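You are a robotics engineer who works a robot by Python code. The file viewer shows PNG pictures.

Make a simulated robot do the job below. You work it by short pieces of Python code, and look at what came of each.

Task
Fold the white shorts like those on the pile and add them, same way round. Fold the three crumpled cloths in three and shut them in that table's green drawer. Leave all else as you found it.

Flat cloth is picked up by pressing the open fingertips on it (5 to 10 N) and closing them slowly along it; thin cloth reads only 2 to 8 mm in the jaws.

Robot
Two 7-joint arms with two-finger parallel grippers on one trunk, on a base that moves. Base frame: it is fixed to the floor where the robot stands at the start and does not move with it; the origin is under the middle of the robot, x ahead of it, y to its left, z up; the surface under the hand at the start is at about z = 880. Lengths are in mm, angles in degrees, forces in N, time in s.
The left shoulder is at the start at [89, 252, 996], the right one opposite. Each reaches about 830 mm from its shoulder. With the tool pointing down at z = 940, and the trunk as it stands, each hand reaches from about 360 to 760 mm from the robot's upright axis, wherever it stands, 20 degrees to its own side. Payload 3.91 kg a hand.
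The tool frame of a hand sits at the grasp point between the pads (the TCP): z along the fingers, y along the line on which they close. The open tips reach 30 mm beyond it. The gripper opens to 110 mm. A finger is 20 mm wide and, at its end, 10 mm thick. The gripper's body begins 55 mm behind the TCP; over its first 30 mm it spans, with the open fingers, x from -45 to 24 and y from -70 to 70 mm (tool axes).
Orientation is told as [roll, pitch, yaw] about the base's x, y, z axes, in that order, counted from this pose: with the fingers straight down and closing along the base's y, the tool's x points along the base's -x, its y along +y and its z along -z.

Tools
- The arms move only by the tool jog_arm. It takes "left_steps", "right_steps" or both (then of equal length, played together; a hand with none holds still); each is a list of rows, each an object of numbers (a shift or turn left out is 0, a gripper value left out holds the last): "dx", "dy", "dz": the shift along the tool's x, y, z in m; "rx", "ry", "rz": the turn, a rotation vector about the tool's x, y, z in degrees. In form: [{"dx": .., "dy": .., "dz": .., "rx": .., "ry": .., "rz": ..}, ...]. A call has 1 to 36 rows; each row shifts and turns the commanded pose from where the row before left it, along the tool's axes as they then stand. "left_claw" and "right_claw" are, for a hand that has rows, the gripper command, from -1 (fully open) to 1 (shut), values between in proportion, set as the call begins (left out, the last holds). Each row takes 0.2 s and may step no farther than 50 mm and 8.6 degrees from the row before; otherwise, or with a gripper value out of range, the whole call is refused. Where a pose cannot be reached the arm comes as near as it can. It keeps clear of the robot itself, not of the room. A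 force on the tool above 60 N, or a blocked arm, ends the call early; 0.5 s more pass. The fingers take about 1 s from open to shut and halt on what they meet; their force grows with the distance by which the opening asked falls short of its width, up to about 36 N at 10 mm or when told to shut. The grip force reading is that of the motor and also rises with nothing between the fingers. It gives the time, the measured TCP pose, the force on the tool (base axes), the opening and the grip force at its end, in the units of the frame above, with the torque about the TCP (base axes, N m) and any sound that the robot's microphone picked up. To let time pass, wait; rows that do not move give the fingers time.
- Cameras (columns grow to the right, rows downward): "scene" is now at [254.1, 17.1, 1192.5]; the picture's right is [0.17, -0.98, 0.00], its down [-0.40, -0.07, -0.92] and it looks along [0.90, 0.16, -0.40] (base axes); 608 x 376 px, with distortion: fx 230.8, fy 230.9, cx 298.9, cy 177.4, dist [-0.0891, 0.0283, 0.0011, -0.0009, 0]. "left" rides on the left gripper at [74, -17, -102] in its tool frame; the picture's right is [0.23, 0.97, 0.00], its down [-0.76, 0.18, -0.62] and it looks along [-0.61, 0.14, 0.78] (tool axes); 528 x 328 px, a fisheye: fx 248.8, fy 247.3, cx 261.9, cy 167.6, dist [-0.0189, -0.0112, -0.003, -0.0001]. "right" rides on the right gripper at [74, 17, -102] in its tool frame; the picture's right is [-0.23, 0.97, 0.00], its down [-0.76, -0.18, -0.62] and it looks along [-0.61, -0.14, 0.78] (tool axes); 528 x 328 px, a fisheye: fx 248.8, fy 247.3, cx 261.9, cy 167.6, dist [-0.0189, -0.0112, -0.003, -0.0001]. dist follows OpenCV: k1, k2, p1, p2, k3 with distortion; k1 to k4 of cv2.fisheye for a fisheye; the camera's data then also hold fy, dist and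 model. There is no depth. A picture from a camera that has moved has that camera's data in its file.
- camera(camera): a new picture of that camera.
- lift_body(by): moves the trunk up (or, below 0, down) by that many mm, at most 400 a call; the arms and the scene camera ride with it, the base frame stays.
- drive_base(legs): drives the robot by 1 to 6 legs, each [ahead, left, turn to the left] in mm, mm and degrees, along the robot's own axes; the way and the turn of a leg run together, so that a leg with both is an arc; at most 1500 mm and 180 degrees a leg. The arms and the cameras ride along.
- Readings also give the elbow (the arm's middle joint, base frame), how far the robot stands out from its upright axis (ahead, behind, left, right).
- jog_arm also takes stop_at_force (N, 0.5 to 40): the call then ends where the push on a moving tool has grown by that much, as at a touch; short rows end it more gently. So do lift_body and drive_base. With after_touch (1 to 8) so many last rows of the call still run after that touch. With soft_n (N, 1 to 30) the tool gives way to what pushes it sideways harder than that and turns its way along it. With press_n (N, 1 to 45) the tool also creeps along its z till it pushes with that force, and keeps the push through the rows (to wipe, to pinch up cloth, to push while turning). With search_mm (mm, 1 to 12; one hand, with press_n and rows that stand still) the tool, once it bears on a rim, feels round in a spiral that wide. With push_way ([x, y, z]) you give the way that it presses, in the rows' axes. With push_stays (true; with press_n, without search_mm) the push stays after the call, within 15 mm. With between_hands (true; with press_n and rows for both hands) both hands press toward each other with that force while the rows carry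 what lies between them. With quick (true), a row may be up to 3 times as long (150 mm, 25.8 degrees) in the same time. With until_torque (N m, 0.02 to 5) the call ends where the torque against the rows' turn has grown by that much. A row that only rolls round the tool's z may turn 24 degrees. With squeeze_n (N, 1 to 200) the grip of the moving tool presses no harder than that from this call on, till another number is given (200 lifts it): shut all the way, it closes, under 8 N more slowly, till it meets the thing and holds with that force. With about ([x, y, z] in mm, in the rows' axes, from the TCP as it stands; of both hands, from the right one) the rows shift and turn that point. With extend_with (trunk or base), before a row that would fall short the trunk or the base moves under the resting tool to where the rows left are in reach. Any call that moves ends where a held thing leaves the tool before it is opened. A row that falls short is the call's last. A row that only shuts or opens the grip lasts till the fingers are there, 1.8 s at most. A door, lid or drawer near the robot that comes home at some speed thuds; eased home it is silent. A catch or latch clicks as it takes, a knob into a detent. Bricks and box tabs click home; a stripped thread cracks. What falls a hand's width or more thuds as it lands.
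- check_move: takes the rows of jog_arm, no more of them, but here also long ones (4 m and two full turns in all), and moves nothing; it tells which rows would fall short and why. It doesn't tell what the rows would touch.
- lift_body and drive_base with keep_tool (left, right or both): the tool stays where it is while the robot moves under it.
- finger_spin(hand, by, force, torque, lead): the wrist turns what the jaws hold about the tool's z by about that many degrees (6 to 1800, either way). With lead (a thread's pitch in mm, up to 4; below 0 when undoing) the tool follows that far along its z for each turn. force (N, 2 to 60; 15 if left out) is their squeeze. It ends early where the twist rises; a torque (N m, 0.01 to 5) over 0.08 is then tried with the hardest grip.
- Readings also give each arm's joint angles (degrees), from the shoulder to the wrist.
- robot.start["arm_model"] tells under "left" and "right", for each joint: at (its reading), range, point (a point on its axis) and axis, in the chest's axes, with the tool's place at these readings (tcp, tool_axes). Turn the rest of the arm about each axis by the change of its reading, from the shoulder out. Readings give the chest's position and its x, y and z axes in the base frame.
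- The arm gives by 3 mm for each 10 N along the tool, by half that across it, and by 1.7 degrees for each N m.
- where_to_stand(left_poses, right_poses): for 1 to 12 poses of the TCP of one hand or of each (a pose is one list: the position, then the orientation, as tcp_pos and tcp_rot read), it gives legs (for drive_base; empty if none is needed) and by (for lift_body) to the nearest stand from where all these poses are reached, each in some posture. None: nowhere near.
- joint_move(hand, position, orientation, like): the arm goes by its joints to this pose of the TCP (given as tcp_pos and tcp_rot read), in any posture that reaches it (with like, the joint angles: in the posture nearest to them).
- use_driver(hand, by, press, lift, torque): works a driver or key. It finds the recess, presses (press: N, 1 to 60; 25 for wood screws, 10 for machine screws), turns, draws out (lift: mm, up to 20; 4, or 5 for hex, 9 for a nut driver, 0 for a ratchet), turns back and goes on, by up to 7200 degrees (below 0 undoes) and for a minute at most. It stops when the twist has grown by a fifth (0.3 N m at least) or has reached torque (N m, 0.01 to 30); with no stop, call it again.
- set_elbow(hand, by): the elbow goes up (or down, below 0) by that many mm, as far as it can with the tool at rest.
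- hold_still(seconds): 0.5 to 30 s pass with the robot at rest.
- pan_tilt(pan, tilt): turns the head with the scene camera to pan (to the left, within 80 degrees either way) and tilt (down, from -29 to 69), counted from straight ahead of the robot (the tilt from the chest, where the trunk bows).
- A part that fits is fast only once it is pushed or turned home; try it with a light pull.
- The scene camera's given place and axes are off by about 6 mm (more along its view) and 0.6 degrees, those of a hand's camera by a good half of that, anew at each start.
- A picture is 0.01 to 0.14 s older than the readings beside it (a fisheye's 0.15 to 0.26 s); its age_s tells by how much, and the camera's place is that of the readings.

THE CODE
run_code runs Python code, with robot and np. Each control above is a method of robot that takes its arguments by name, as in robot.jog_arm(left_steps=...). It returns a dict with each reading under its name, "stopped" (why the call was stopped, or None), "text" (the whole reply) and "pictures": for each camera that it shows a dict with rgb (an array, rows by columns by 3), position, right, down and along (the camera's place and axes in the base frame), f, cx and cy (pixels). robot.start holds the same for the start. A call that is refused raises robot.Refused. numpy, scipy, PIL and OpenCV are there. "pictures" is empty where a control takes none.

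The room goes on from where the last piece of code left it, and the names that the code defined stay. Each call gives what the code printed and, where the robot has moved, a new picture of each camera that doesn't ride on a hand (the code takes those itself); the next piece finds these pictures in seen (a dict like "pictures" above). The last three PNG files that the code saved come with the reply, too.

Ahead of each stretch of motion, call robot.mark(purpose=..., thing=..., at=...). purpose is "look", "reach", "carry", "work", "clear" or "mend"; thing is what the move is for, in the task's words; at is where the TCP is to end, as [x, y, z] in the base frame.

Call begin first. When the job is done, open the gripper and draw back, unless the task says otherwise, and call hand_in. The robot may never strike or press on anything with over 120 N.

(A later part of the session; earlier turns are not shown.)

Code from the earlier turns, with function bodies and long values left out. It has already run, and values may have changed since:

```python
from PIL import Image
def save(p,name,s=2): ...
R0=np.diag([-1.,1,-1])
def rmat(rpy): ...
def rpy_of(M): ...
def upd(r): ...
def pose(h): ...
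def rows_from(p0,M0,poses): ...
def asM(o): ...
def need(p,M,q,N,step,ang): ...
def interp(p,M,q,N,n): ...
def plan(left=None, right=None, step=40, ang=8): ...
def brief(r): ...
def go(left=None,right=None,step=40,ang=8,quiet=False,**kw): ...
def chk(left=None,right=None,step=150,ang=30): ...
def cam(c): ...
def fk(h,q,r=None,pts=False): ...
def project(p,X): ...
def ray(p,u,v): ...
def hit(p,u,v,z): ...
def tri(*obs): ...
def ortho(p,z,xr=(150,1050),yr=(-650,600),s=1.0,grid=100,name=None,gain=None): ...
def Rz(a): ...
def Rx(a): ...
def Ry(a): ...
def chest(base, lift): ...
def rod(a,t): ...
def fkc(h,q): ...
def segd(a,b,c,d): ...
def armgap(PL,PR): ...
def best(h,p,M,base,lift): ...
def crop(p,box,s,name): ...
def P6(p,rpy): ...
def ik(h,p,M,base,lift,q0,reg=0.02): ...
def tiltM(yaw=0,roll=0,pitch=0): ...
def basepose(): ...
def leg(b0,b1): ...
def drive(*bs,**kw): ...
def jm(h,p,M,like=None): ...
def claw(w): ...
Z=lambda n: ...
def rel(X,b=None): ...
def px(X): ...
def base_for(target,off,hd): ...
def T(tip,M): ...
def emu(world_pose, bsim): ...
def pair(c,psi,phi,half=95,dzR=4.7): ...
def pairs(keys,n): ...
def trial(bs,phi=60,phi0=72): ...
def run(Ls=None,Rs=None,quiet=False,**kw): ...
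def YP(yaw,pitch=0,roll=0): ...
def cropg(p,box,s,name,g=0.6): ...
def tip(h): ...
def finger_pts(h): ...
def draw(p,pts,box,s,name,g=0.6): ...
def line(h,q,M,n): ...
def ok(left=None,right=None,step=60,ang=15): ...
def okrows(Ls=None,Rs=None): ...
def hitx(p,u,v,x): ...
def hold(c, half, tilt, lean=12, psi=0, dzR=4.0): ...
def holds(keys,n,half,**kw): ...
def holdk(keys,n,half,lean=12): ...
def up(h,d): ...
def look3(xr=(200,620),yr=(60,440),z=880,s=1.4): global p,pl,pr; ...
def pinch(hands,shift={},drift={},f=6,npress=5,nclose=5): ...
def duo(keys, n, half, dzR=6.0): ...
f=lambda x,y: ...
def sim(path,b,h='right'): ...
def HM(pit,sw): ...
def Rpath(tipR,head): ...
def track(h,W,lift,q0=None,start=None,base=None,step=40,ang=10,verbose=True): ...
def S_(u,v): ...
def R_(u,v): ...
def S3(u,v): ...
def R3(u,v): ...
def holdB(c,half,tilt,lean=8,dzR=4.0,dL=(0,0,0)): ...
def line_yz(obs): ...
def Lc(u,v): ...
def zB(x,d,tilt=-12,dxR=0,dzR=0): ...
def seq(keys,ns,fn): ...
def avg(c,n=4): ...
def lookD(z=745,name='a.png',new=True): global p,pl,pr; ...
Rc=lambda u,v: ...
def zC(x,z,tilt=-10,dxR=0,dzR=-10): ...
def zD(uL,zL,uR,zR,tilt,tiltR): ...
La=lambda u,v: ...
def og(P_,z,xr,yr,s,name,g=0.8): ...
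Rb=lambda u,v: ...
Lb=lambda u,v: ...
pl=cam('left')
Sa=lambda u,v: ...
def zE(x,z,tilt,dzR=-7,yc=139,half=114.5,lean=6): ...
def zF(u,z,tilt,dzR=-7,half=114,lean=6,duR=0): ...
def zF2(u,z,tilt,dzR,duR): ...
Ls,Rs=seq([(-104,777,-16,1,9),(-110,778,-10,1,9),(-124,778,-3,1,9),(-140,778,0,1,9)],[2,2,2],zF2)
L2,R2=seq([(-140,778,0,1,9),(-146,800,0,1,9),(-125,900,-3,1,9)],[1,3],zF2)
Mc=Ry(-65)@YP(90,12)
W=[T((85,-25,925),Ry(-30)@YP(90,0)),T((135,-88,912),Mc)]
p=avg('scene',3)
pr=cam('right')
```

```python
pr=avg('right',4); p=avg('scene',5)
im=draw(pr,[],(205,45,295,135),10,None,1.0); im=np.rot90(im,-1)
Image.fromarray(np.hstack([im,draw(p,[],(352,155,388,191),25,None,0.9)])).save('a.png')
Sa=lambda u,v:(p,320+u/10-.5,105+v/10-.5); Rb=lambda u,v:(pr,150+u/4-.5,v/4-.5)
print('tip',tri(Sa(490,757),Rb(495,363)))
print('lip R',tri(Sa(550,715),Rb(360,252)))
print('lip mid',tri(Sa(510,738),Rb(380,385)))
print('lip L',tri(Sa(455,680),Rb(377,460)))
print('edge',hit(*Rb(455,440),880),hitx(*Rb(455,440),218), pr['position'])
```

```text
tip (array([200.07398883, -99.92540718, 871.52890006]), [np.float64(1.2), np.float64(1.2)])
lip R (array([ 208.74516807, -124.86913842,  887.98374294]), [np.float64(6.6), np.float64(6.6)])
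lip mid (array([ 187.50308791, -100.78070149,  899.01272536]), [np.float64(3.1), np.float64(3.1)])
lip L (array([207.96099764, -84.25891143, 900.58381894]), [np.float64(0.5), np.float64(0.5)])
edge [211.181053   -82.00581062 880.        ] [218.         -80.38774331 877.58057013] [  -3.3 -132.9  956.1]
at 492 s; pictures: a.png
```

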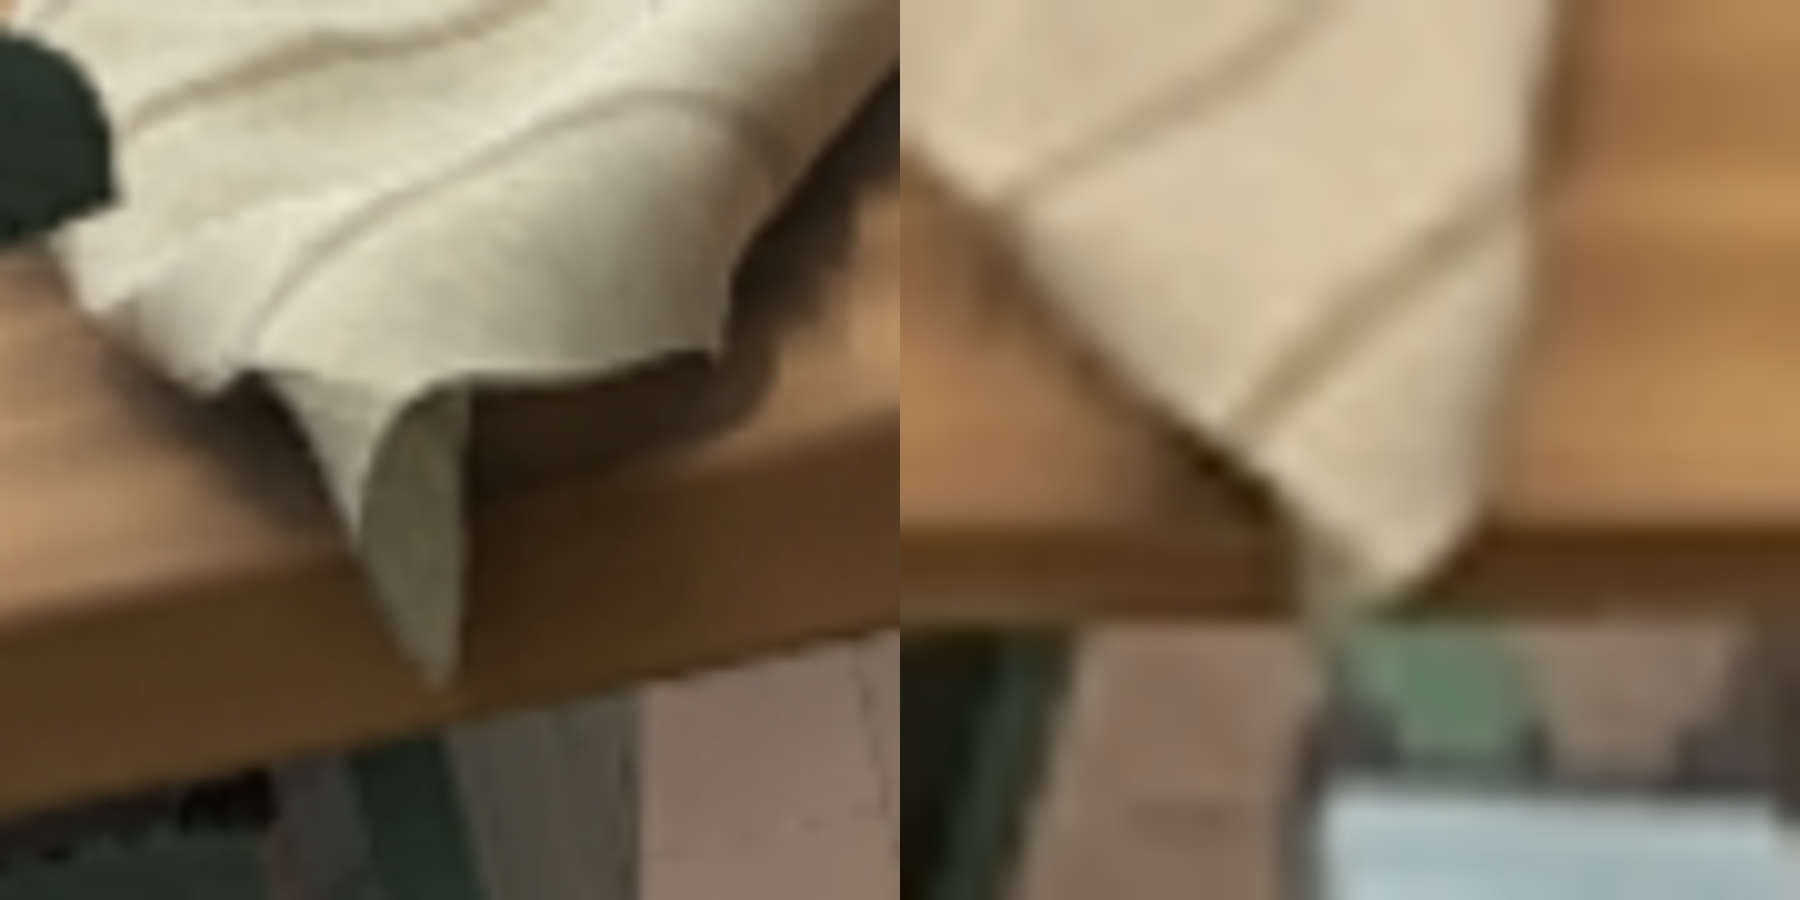

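```python
Mt=Rz(-8)@Ry(-78)@Rz(140)@R0; print(Mt.round(2))
e=np.array([209,-101,889.])
W=[T(e-45*Mt[:,2],Mt),T(e,Mt)]
if ok(right=W,step=25,ang=8):
    r=go(right=W[:1],step=25,ang=8,right_claw=claw(42),quiet=True); pr=cam('right'); A=draw(pr,[],(170,20,370,200),4,None,0.9)
    r=go(right=W[1:],step=15); pr=cam('right'); B=draw(pr,[],(170,20,370,200),4,None,0.9)
    Image.fromarray(np.hstack([A,B])).save('a.png')
```

```text
[[ 0.07 -0.24  0.97]
 [-0.66 -0.74 -0.14]
 [ 0.75 -0.63 -0.21]]
t=494.9 stopped=None base=[-386.3, 136.2, -1.1]
 left [40.5, 250.1, 929.2] [3.1, -6.1, -87.7] F[-0.2, 0.3, -0.1] w30.0 g0.1
 right [180.8, -96.3, 894.1] [-71.9, 48.3, 95.8] F[0.2, 0.4, -0.6] w42.0 g0.0
 right joints allow a turn about the tool's z of: [280.0, -180.0]
at 495 s; pictures: scene, a.png
```

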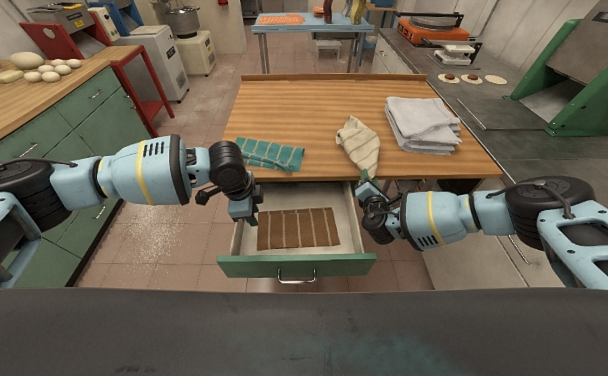

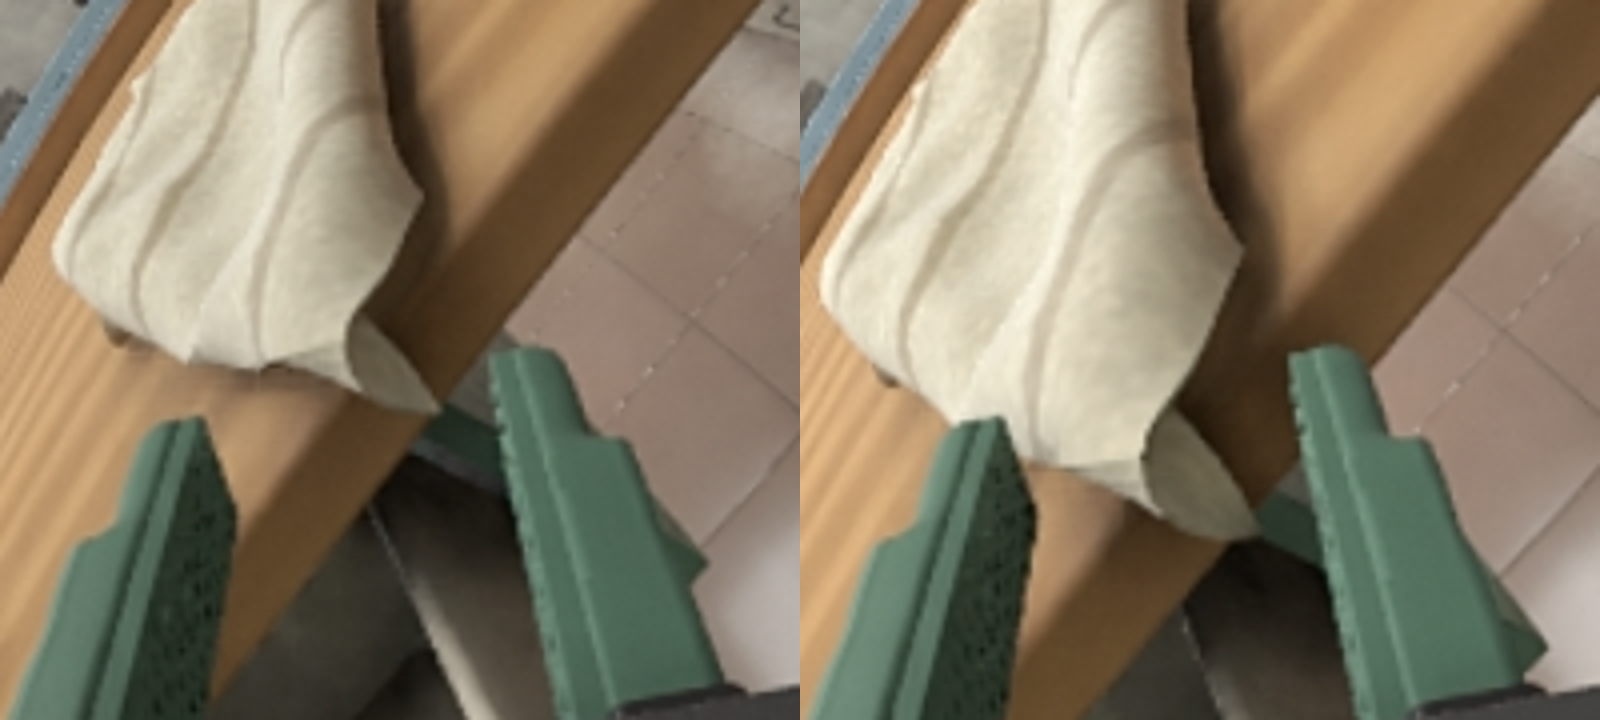

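```python
q,M=pose('right')
r=run(None,line('right',q-7*M[:,0]+1*M[:,2],M,5),right_claw=1,squeeze_n=18)
r=upd(robot.jog_arm(right_steps=Z(1))); brief(r)
pr=cam('right'); draw(pr,[],(170,20,370,200),4,'a.png',0.9)
WR=[T((190,-70,1000),Rz(-4)@Ry(-65)@Rz(125)@R0),T((150,30,1200),Ry(-52)@Rz(110)@R0),T((125,45,1465),Ry(-48)@Rz(100)@R0)]
WL=[T((45,255,930),YP(-85,-25)),T((40,270,970),YP(-80,-55)),T((40,270,1010),YP(-75,-85))]
print(ok(left=WL,right=WR,step=40,ang=8))
```

```text
t=496.4 stopped=None base=[-386.3, 136.2, -1.1]
 left [40.5, 250.1, 929.3] [3.1, -6.1, -87.7] F[-0.2, 0.3, -0.1] w30.0 g0.1
 right [180.8, -91.8, 888.9] [-71.9, 48.3, 95.8] F[0.2, 0.4, -0.4] w7.4 g0.1
 right joints allow a turn about the tool's z of: [280.0, -180.0]
t=497.0 stopped=None base=[-386.3, 136.2, -1.1]
 left [40.4, 250.1, 929.3] [3.1, -6.1, -87.7] F[-0.2, 0.3, -0.1] w30.0 g0.1
 right [180.9, -91.6, 889.1] [-72.0, 48.3, 95.8] F[0.3, 0.7, 0.0] w3.0 g36.1
 right joints allow a turn about the tool's z of: [280.0, -180.0]
True
at 497 s; pictures: scene, a.png
```

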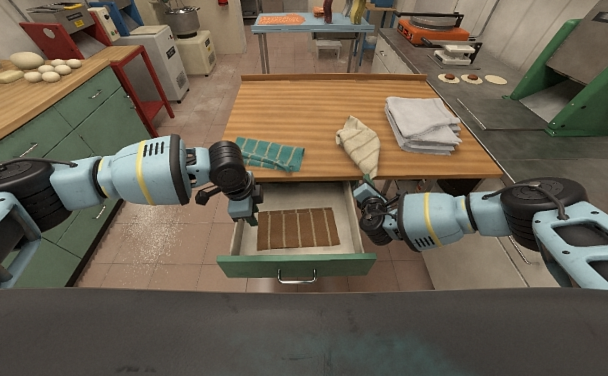

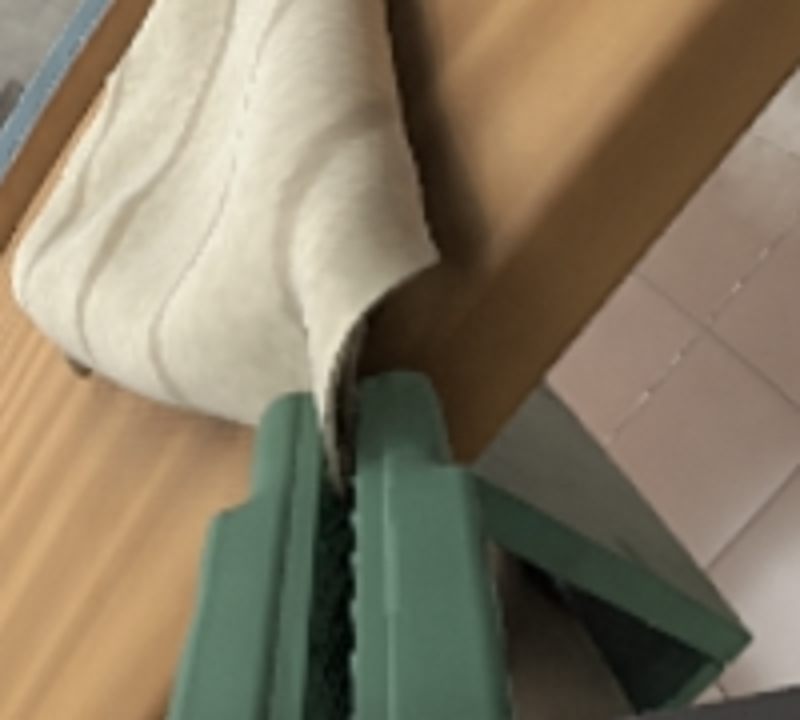

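```python
WR=[T((225,-85,1040),Rz(-4)@Ry(-65)@Rz(125)@R0),T((205,-30,1290),Ry(-52)@Rz(110)@R0),T((130,60,1410),Ry(-48)@Rz(100)@R0)]
WL=[T((40,262,960),YP(-80,-30)),T((15,275,1060),YP(-65,-60)),T((0,270,1170),YP(-55,-85))]
if ok(left=WL,right=WR,step=32,ang=8):
    robot.mark(purpose='carry',thing='cream cloth, lift to hang free',at=[float(v) for v in WR[-1][0]])
    r=go(left=WL,right=WR,step=32,ang=8,left_claw=claw(36)); r=upd(robot.hold_still(seconds=3))
p=cam('scene'); pl=cam('left'); pr=cam('right'); cropg(p,(220,0,420,220),4,'a.png',0.9); save(pl,'b.png'); save(pr,'c.png')
```

```text
t=501.8 stopped=None base=[-386.3, 136.2, -1.1]
 left [-16.5, 294.0, 1172.9] [-1.5, -84.8, -53.7] F[-0.7, 0.0, -0.7] w35.9 g0.1
 right [109.1, 61.0, 1429.6] [-47.3, 7.7, 97.0] F[0.2, 0.2, -0.8] w3.2 g18.8
 left joints allow a turn about the tool's z of: [320.0, -180.0] | right joints allow a turn about the tool's z of: [210.0, -140.0]
at 507 s; pictures: scene, a.png, b.png, c.png
```

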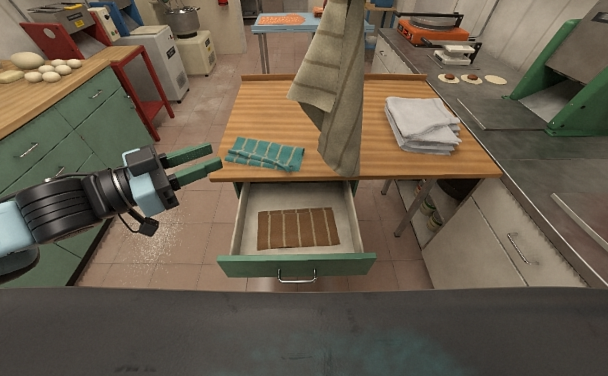

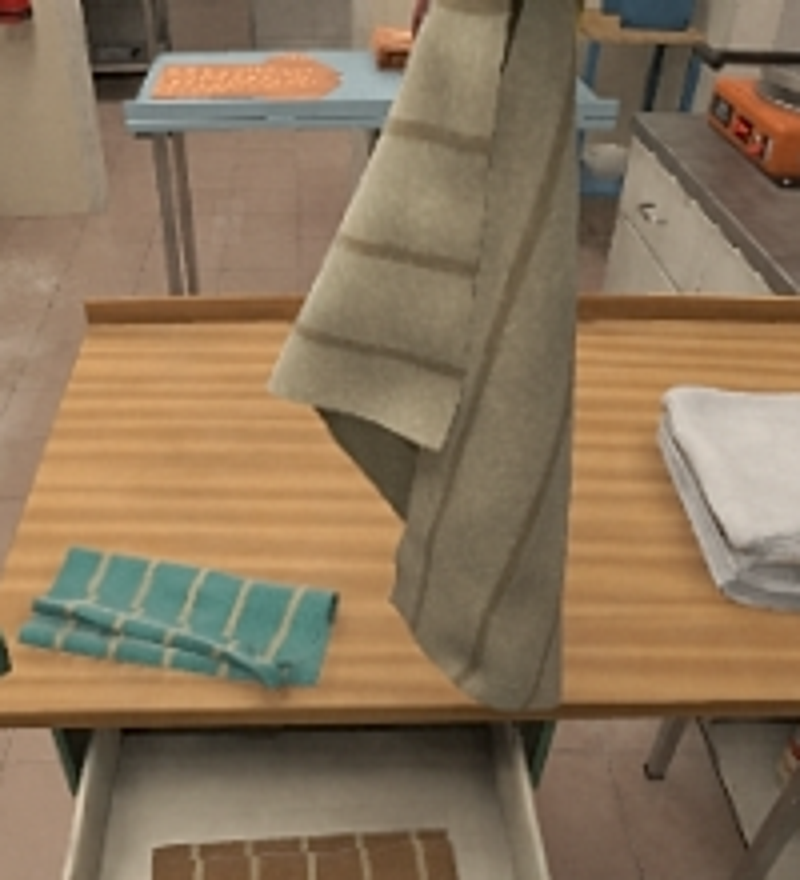

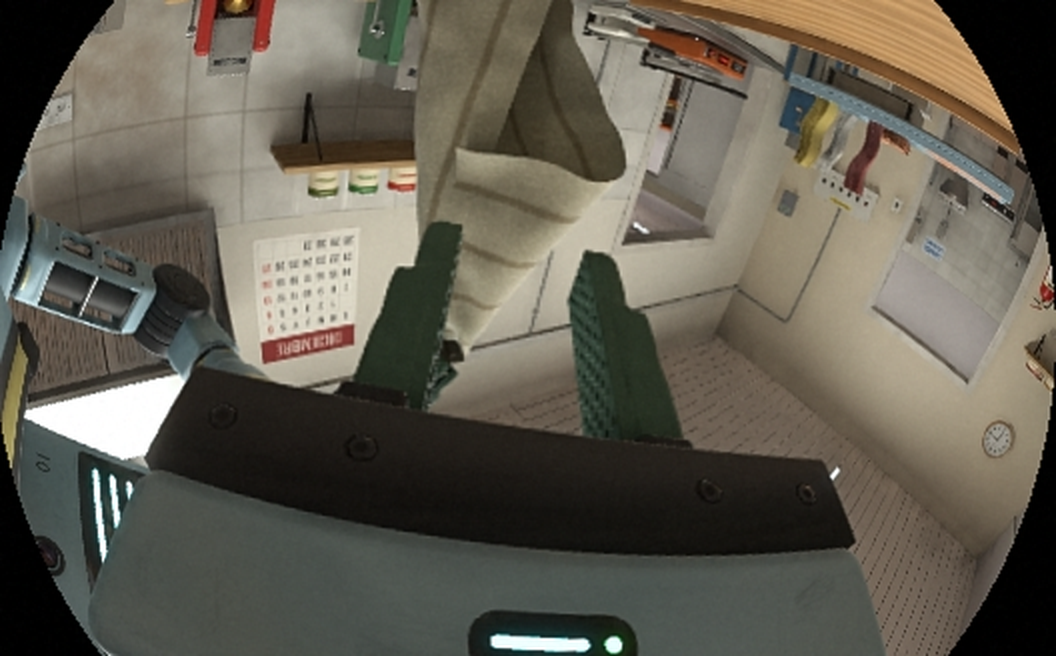

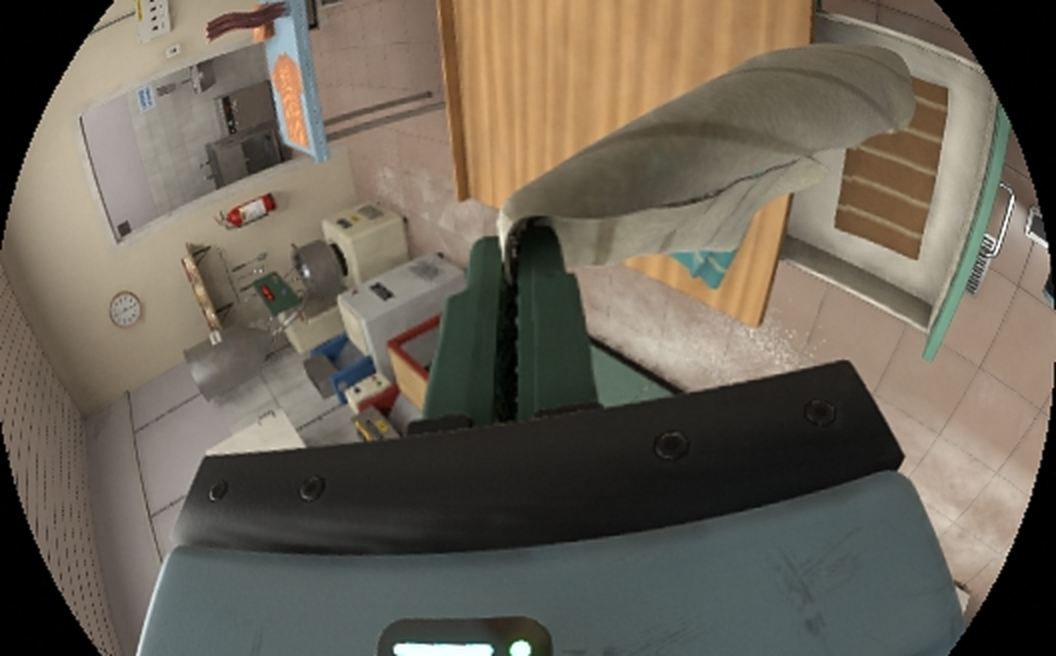

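```python
WR=[T((132,62,1375),Ry(-30)@Rz(55)@R0),T((132,65,1358),Ry(-18)@Rz(10)@R0),T((132,68,1355),Ry(-14)@Rz(-35)@R0)]
good=ok(right=WR,step=30,ang=5.5); track('right',WR,252)
if good:
    robot.mark(purpose='work',thing='cream cloth, turn its loose corner to the left hand',at=[float(v) for v in WR[-1][0]])
    r=go(right=WR,step=30,ang=5.5); r=upd(robot.hold_still(seconds=6))
    p=cam('scene'); pl=cam('left'); cropg(p,(220,0,420,220),4,'a.png',0.9); save(pl,'b.png')
```

```text
[ 117.   62. 1401.] err 0.0 [144.  18. -87.  82.  97. -96.   8.] wrist [  22.   62. 1566.] elbow [-102. -197. 1452.]
[ 123.   65. 1387.] err 0.0 [ 143.   14.  -90.   71.  107. -100.   47.] wrist [  64.   65. 1567.] elbow [ -95. -173. 1451.]
[ 125.   68. 1384.] err 0.0 [ 143.   12.  -92.   66.  110. -102.   90.] wrist [  79.   68. 1569.] elbow [ -93. -160. 1451.]
t=512.8 stopped=None base=[-386.3, 136.3, -1.1]
 left [-16.5, 294.2, 1172.9] [-1.6, -84.9, -53.5] F[-0.6, 0.1, -0.7] w35.9 g0.1
 right [124.8, 68.3, 1385.0] [8.3, -11.2, -35.7] F[0.2, 0.2, -0.2] w3.0 g18.3
 right joints allow a turn about the tool's z of: [90.0, -250.0]
at 520 s; pictures: scene, a.png, b.png
```

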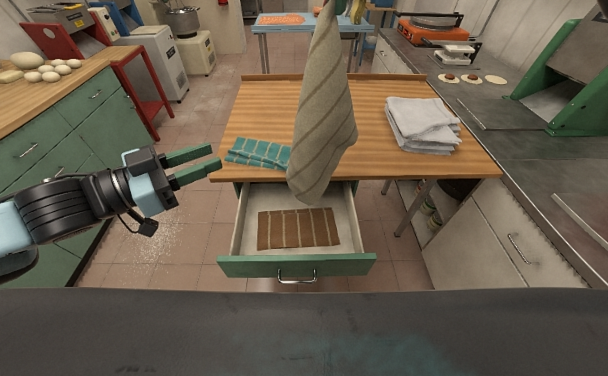

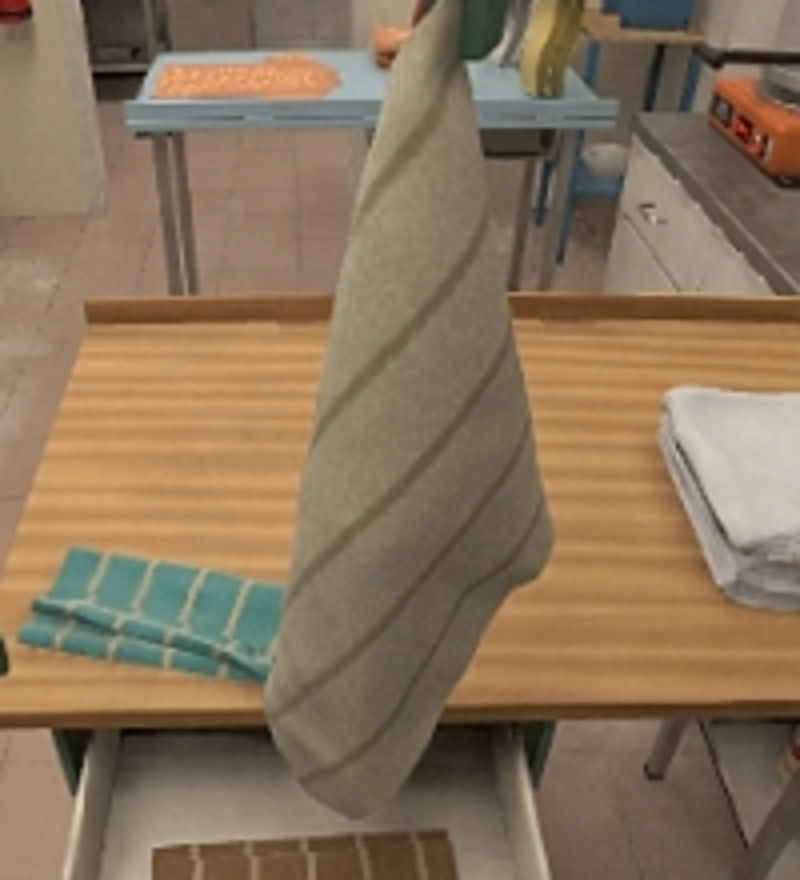

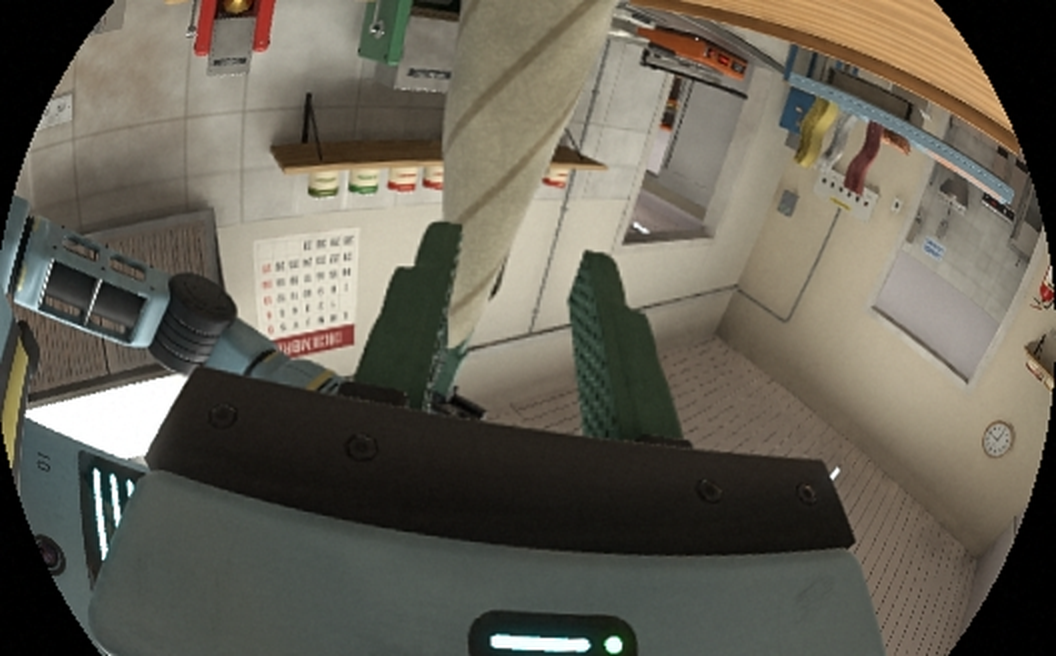

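```python
ims=[]
for i in range(5):
    r=upd(robot.hold_still(seconds=0.8)); p=cam('scene')
    ims.append(draw(p,[],(270,0,370,215),3,None,0.9))
Image.fromarray(np.hstack(ims)).save('a.png'); pr=cam('right'); save(pr,'b.png')
```

```text
at 524 s; pictures: scene, a.png, b.png
```

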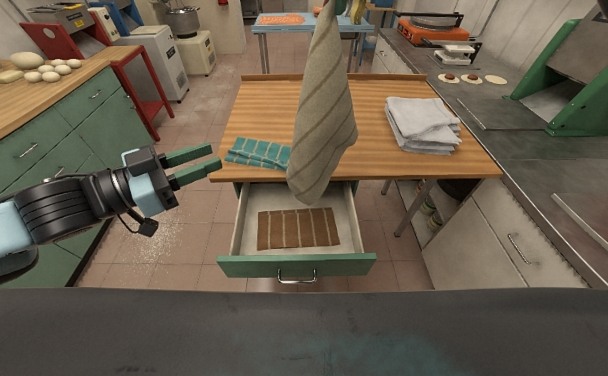

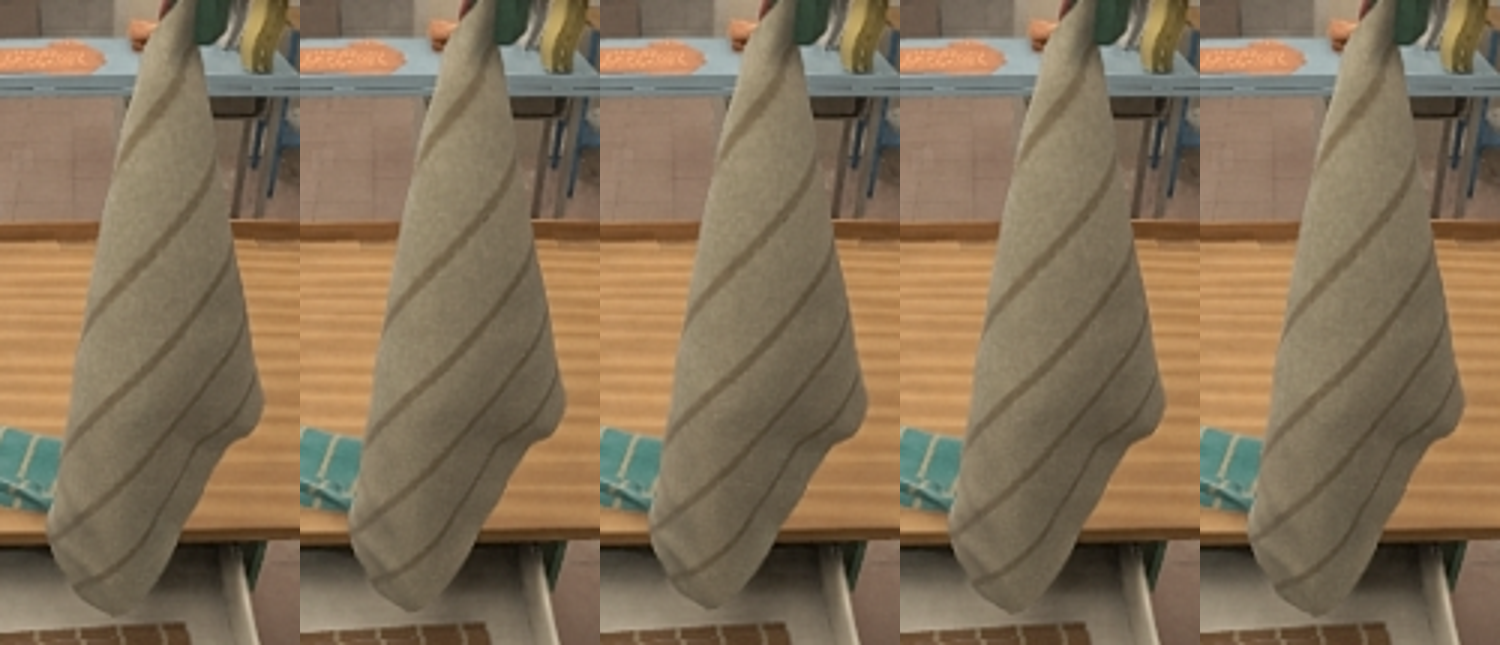

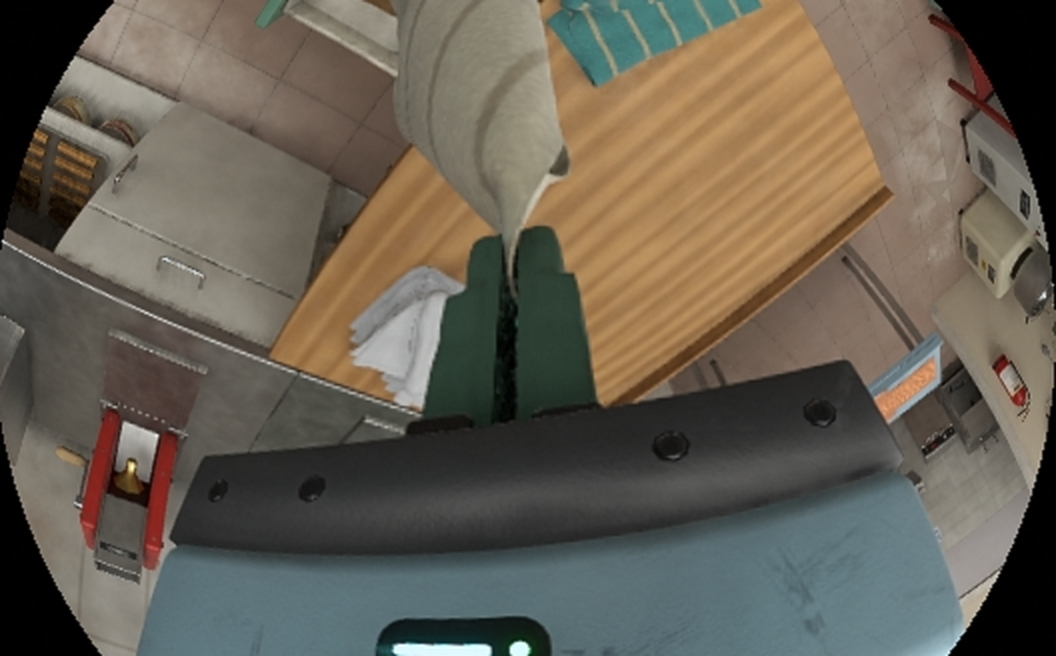

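```python
WR=[T((128,68,1360),Ry(-14)@Rz(38)@R0)]
WL=[T((55,250,1165),YP(-52,-85))]
if ok(left=WL,right=WR,step=30,ang=3):
    r=go(left=WL,right=WR,step=30,ang=3); r=upd(robot.hold_still(seconds=5))
    p=cam('scene'); pl=cam('left'); cropg(p,(220,0,420,220),4,'a.png',0.9); save(pl,'b.png')
```

```text
t=529.2 stopped=None base=[-386.3, 136.2, -1.1]
 left [36.1, 273.9, 1168.8] [-0.9, -84.8, -51.3] F[-0.7, 0.0, -0.5] w35.9 g0.1
 right [120.9, 67.7, 1389.0] [-8.7, -10.9, 38.7] F[0.0, 0.4, -0.7] w3.0 g18.5
 left joints allow a turn about the tool's z of: [320.0, -200.0] | right joints allow a turn about the tool's z of: [160.0, -180.0]
at 534 s; pictures: scene, a.png, b.png
```

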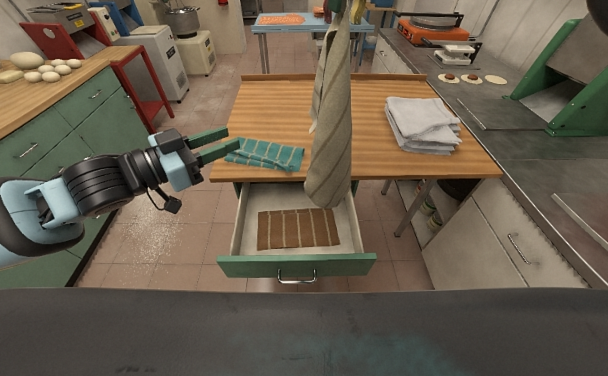

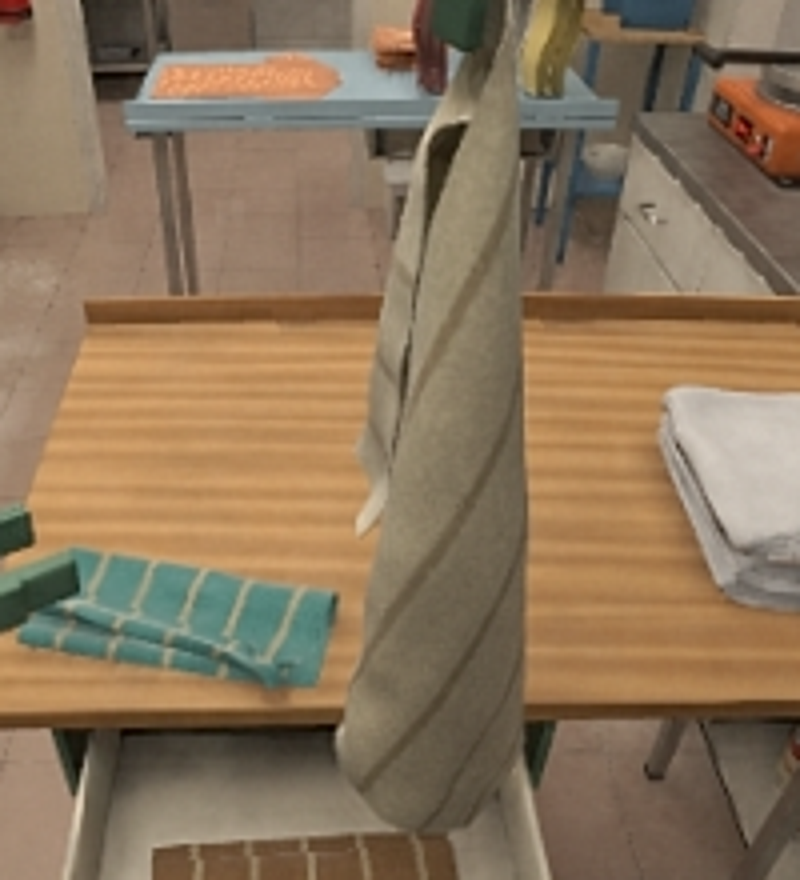

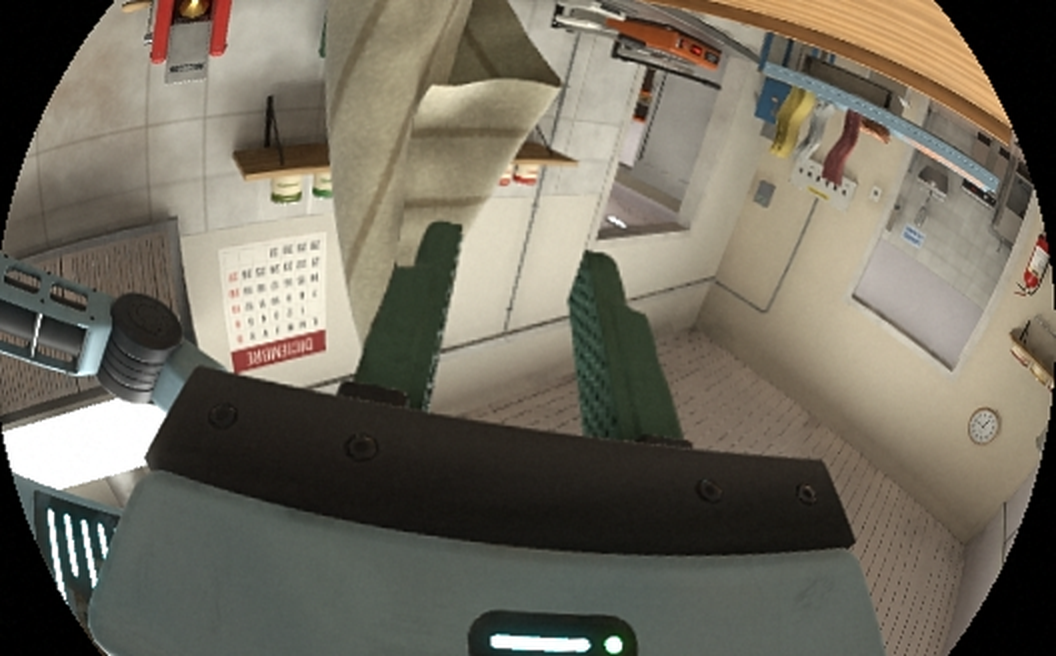

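```python
p=avg('scene',2); pl=avg('left',2)
Image.fromarray(np.hstack([draw(p,[],(295,70,345,160),10,None,0.9),draw(pl,[],(170,0,300,150),6,None,0.9)])).save('a.png')
Sa=lambda u,v:(p,220+u/4-.5,v/4-.5); Lb=lambda u,v:(pl,u/2-.5,v/2-.5)
print('corner',tri(Sa(358,535),Lb(432,85)))
print('fold',tri(Sa(358,448),Lb(560,86)))
print('S1',tri(Sa(388,462),Lb(413,130)))
print(tip('right'),tip('left'),pl['position'])
```

```text
corner (array([  98.47873351,  104.58208724, 1135.52759473]), [np.float64(3.2), np.float64(3.2)])
fold (array([ 197.74480427,   99.15337732, 1125.33442347]), [np.float64(3.1), np.float64(3.1)])
S1 (array([ 104.28108396,   88.23222486, 1170.33106976]), [np.float64(8.1), np.float64(8.1)])
[ 128.08237217   67.39344246 1359.77246171] [  54.41018993  249.99183303 1165.98128763] [ -43.   348.5 1104.3]
at 534 s; pictures: a.png
```

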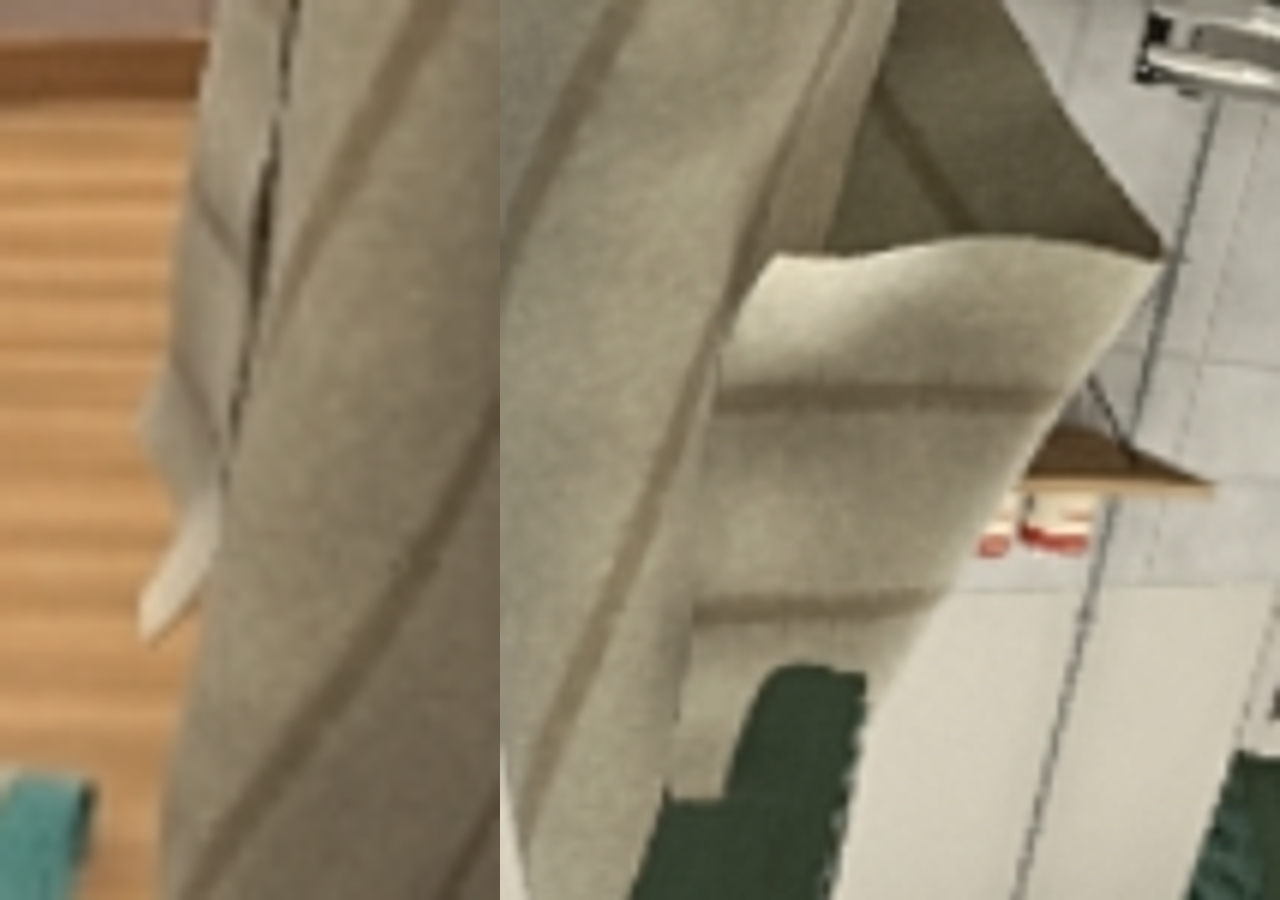

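```python
cg=np.array([98,104,1136.])
for hdg in (-25,-30,-35,-42):
    Mg=YP(hdg,-85)@Rz(0)
    for s in (1,-1):
        N=Mg@Rz(s*15)
        if N[2,1]>0: Mg2=N
    e=cg+21*Mg2[:,2]-8*Mg2[:,0]
    W=[T(e-60*Mg2[:,2]+6*Mg2[:,1],Mg2),T(e,Mg2)]
    good=ok(left=W,step=20,ang=7); print(hdg,good)
    if good: break
print(Mg2.round(2))
if good:
    robot.mark(purpose='reach',thing='cream cloth, second corner',at=[float(v) for v in W[-1][0]])
    r=go(left=W[:1],step=20,ang=7,left_claw=claw(30))
    p=avg('scene',2); pl=avg('left',2)
    Image.fromarray(np.hstack([draw(p,[cg],(270,80,350,170),10,None,0.9),draw(pl,[cg],(200,10,330,160),6,None,0.9)])).save('a.png')
```

```text
-25 True
[[ 0.03  0.43  0.9 ]
 [ 0.27  0.87 -0.42]
 [-0.96  0.26 -0.09]]
t=536.3 stopped=None base=[-386.3, 136.2, -1.1]
 left [38.9, 136.0, 1151.6] [71.2, -74.0, -96.6] F[-0.9, -0.5, -1.0] w30.0 g0.0
 right [120.9, 67.2, 1389.1] [-8.6, -10.9, 38.6] F[-0.3, 0.8, -0.6] w3.0 g18.7
 left joints allow a turn about the tool's z of: [310.0, -90.0]
at 537 s; pictures: scene, a.png
```

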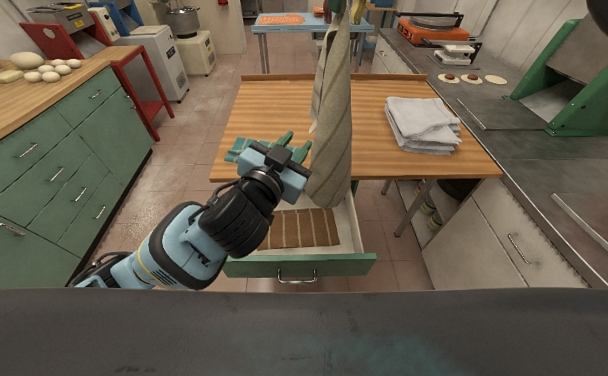

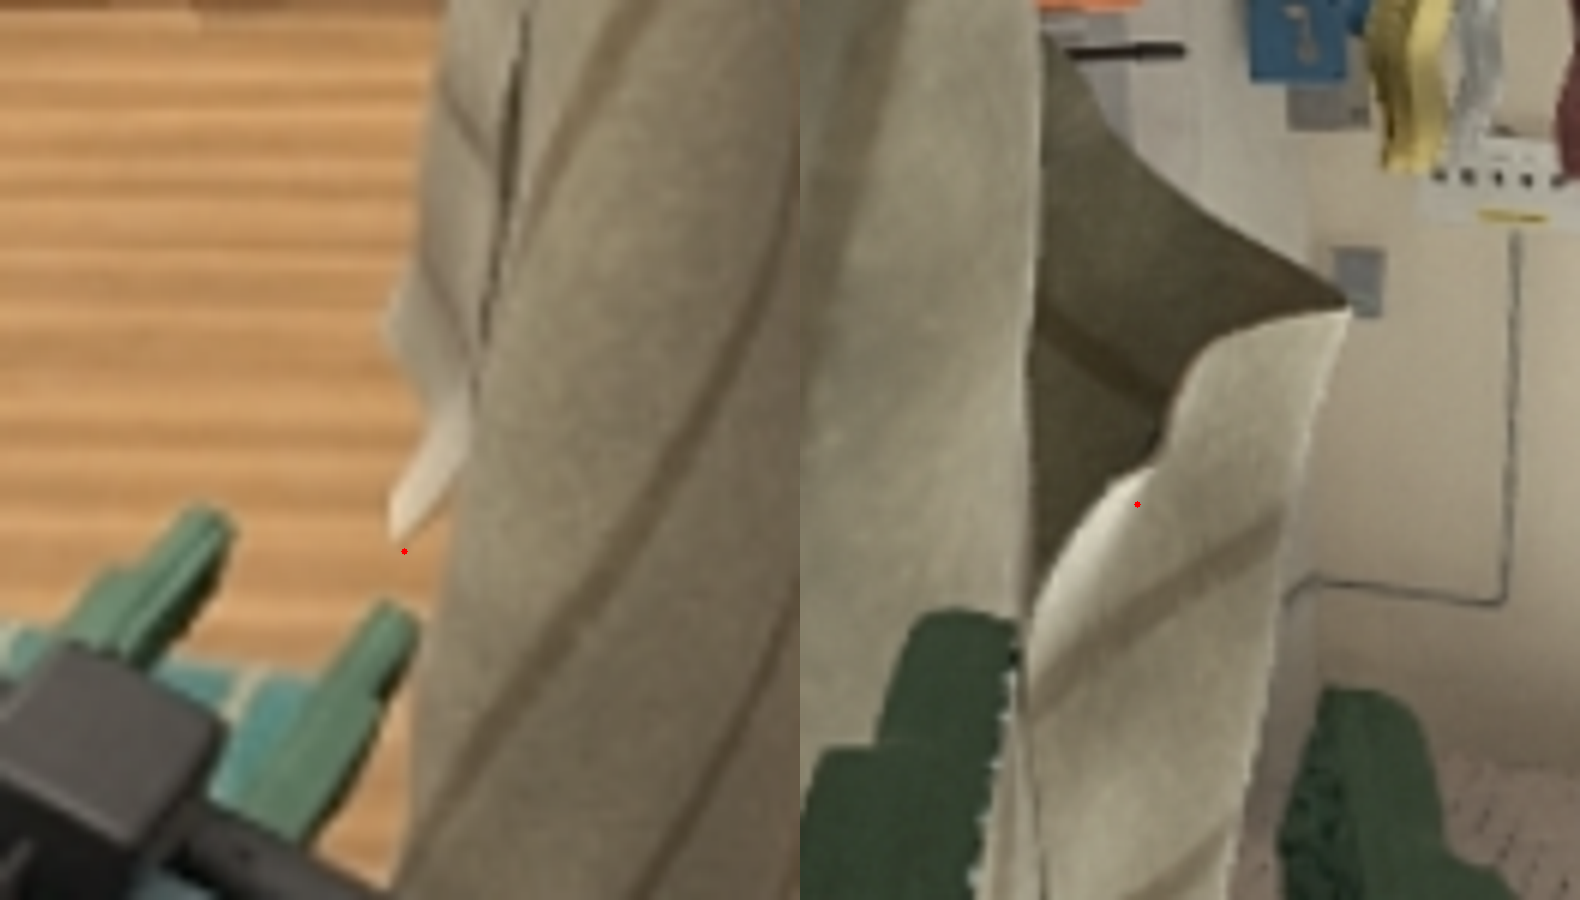

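```python
Sa=lambda u,v:(p,270+u/10-.5,80+v/10-.5); Lb=lambda u,v:(pl,200+(u-800)/6-.5,10+v/6-.5)
q,M=pose('left'); t_=tip('left')
for nm,s_,l_ in (('tip',(394,541),(1152,467)),('short edge',(468,455),(1045,585)),('fold',(385,325),(1348,310)),('long edge',(432,405),(1205,350))):
    X,e_=tri(Sa(*s_),Lb(*l_)); print(nm,X.round(1),e_,'tool',(M.T@(X-t_)).round(1))
for s in (1,-1):
    X=t_+s*15*M[:,1]+10*M[:,0]; u,v=project(pl,X); print('finger',s,round(float((u+.5-200)*6+800)),round(float((v+.5-10)*6)))
for d in (35,50,65):
    ry=M.T@ray(*Lb(1033,470)); o=M.T@(pl['position']-t_); print('wing edge at depth',d,(o+ry*(d-o[2])/ry[2]).round(1))
```

```text
tip [ 104.1  104.6 1133.2] [np.float64(1.4), np.float64(1.4)] tool [11.1 -4.4 43.7]
short edge [ 106.2   88.5 1152.1] [np.float64(3.1), np.float64(3.1)] tool [-11.4 -12.5  50.6]
fold [ 195.3  100.5 1127.2] [np.float64(3.2), np.float64(3.2)] tool [ 18.7  29.3 128.4]
long edge [ 157.3   90.9 1129.2] [np.float64(4.2), np.float64(4.2)] tool [12.9  5.3 97.9]
finger 1 1345 673
finger -1 1049 611
wing edge at depth 35 [ 11.  -19.9  35. ]
wing edge at depth 50 [  5.4 -20.2  50. ]
wing edge at depth 65 [ -0.3 -20.5  65. ]
at 537 s; pictures: none, as the robot has not moved
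```

```python
r=go(left=[(q+M@[4,3,64],M)],step=14,quiet=True)
p=cam('scene'); pl=cam('left'); A=np.hstack([draw(p,[],(280,90,350,160),8,None,0.9),draw(pl,[],(210,50,322,162),5,None,0.9)]); Image.fromarray(A).save('a.png')
```

```text
at 539 s; pictures: scene, a.png
```

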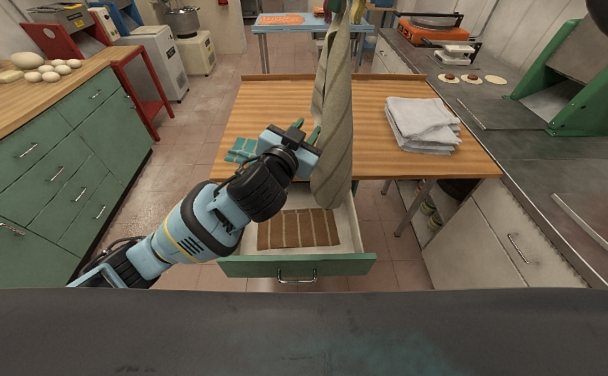

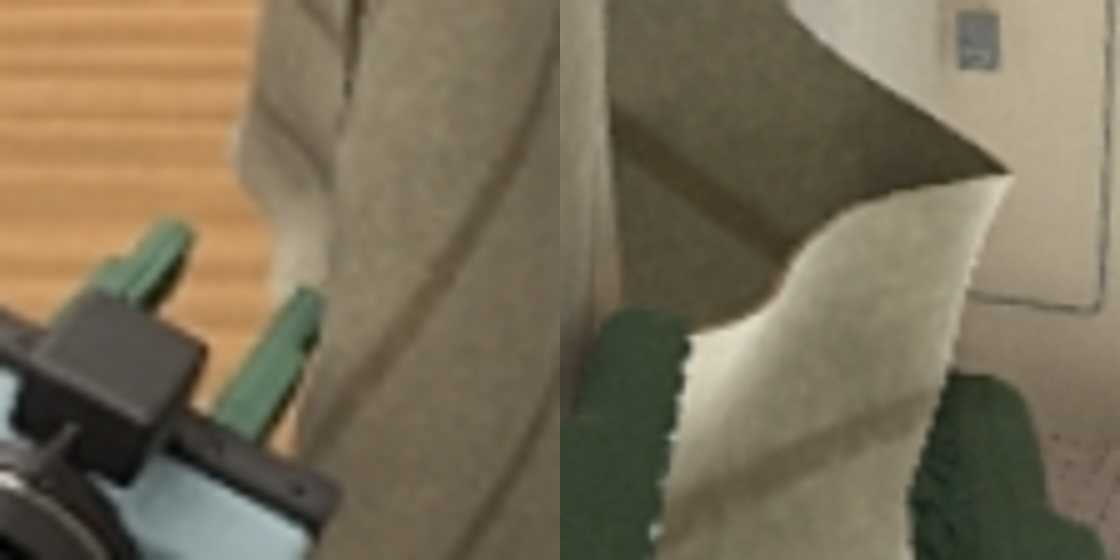

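```python
r=upd(robot.hold_still(seconds=1.5))
p=avg('scene',4); pl=avg('left',4)
Image.fromarray(np.hstack([draw(p,[],(298,105,338,145),18,None,0.9),draw(pl,[],(205,85,277,157),10,None,0.7)])).save('a.png'); save(pl,'b.png')
```

```text
at 542 s; pictures: scene, a.png, b.png
```

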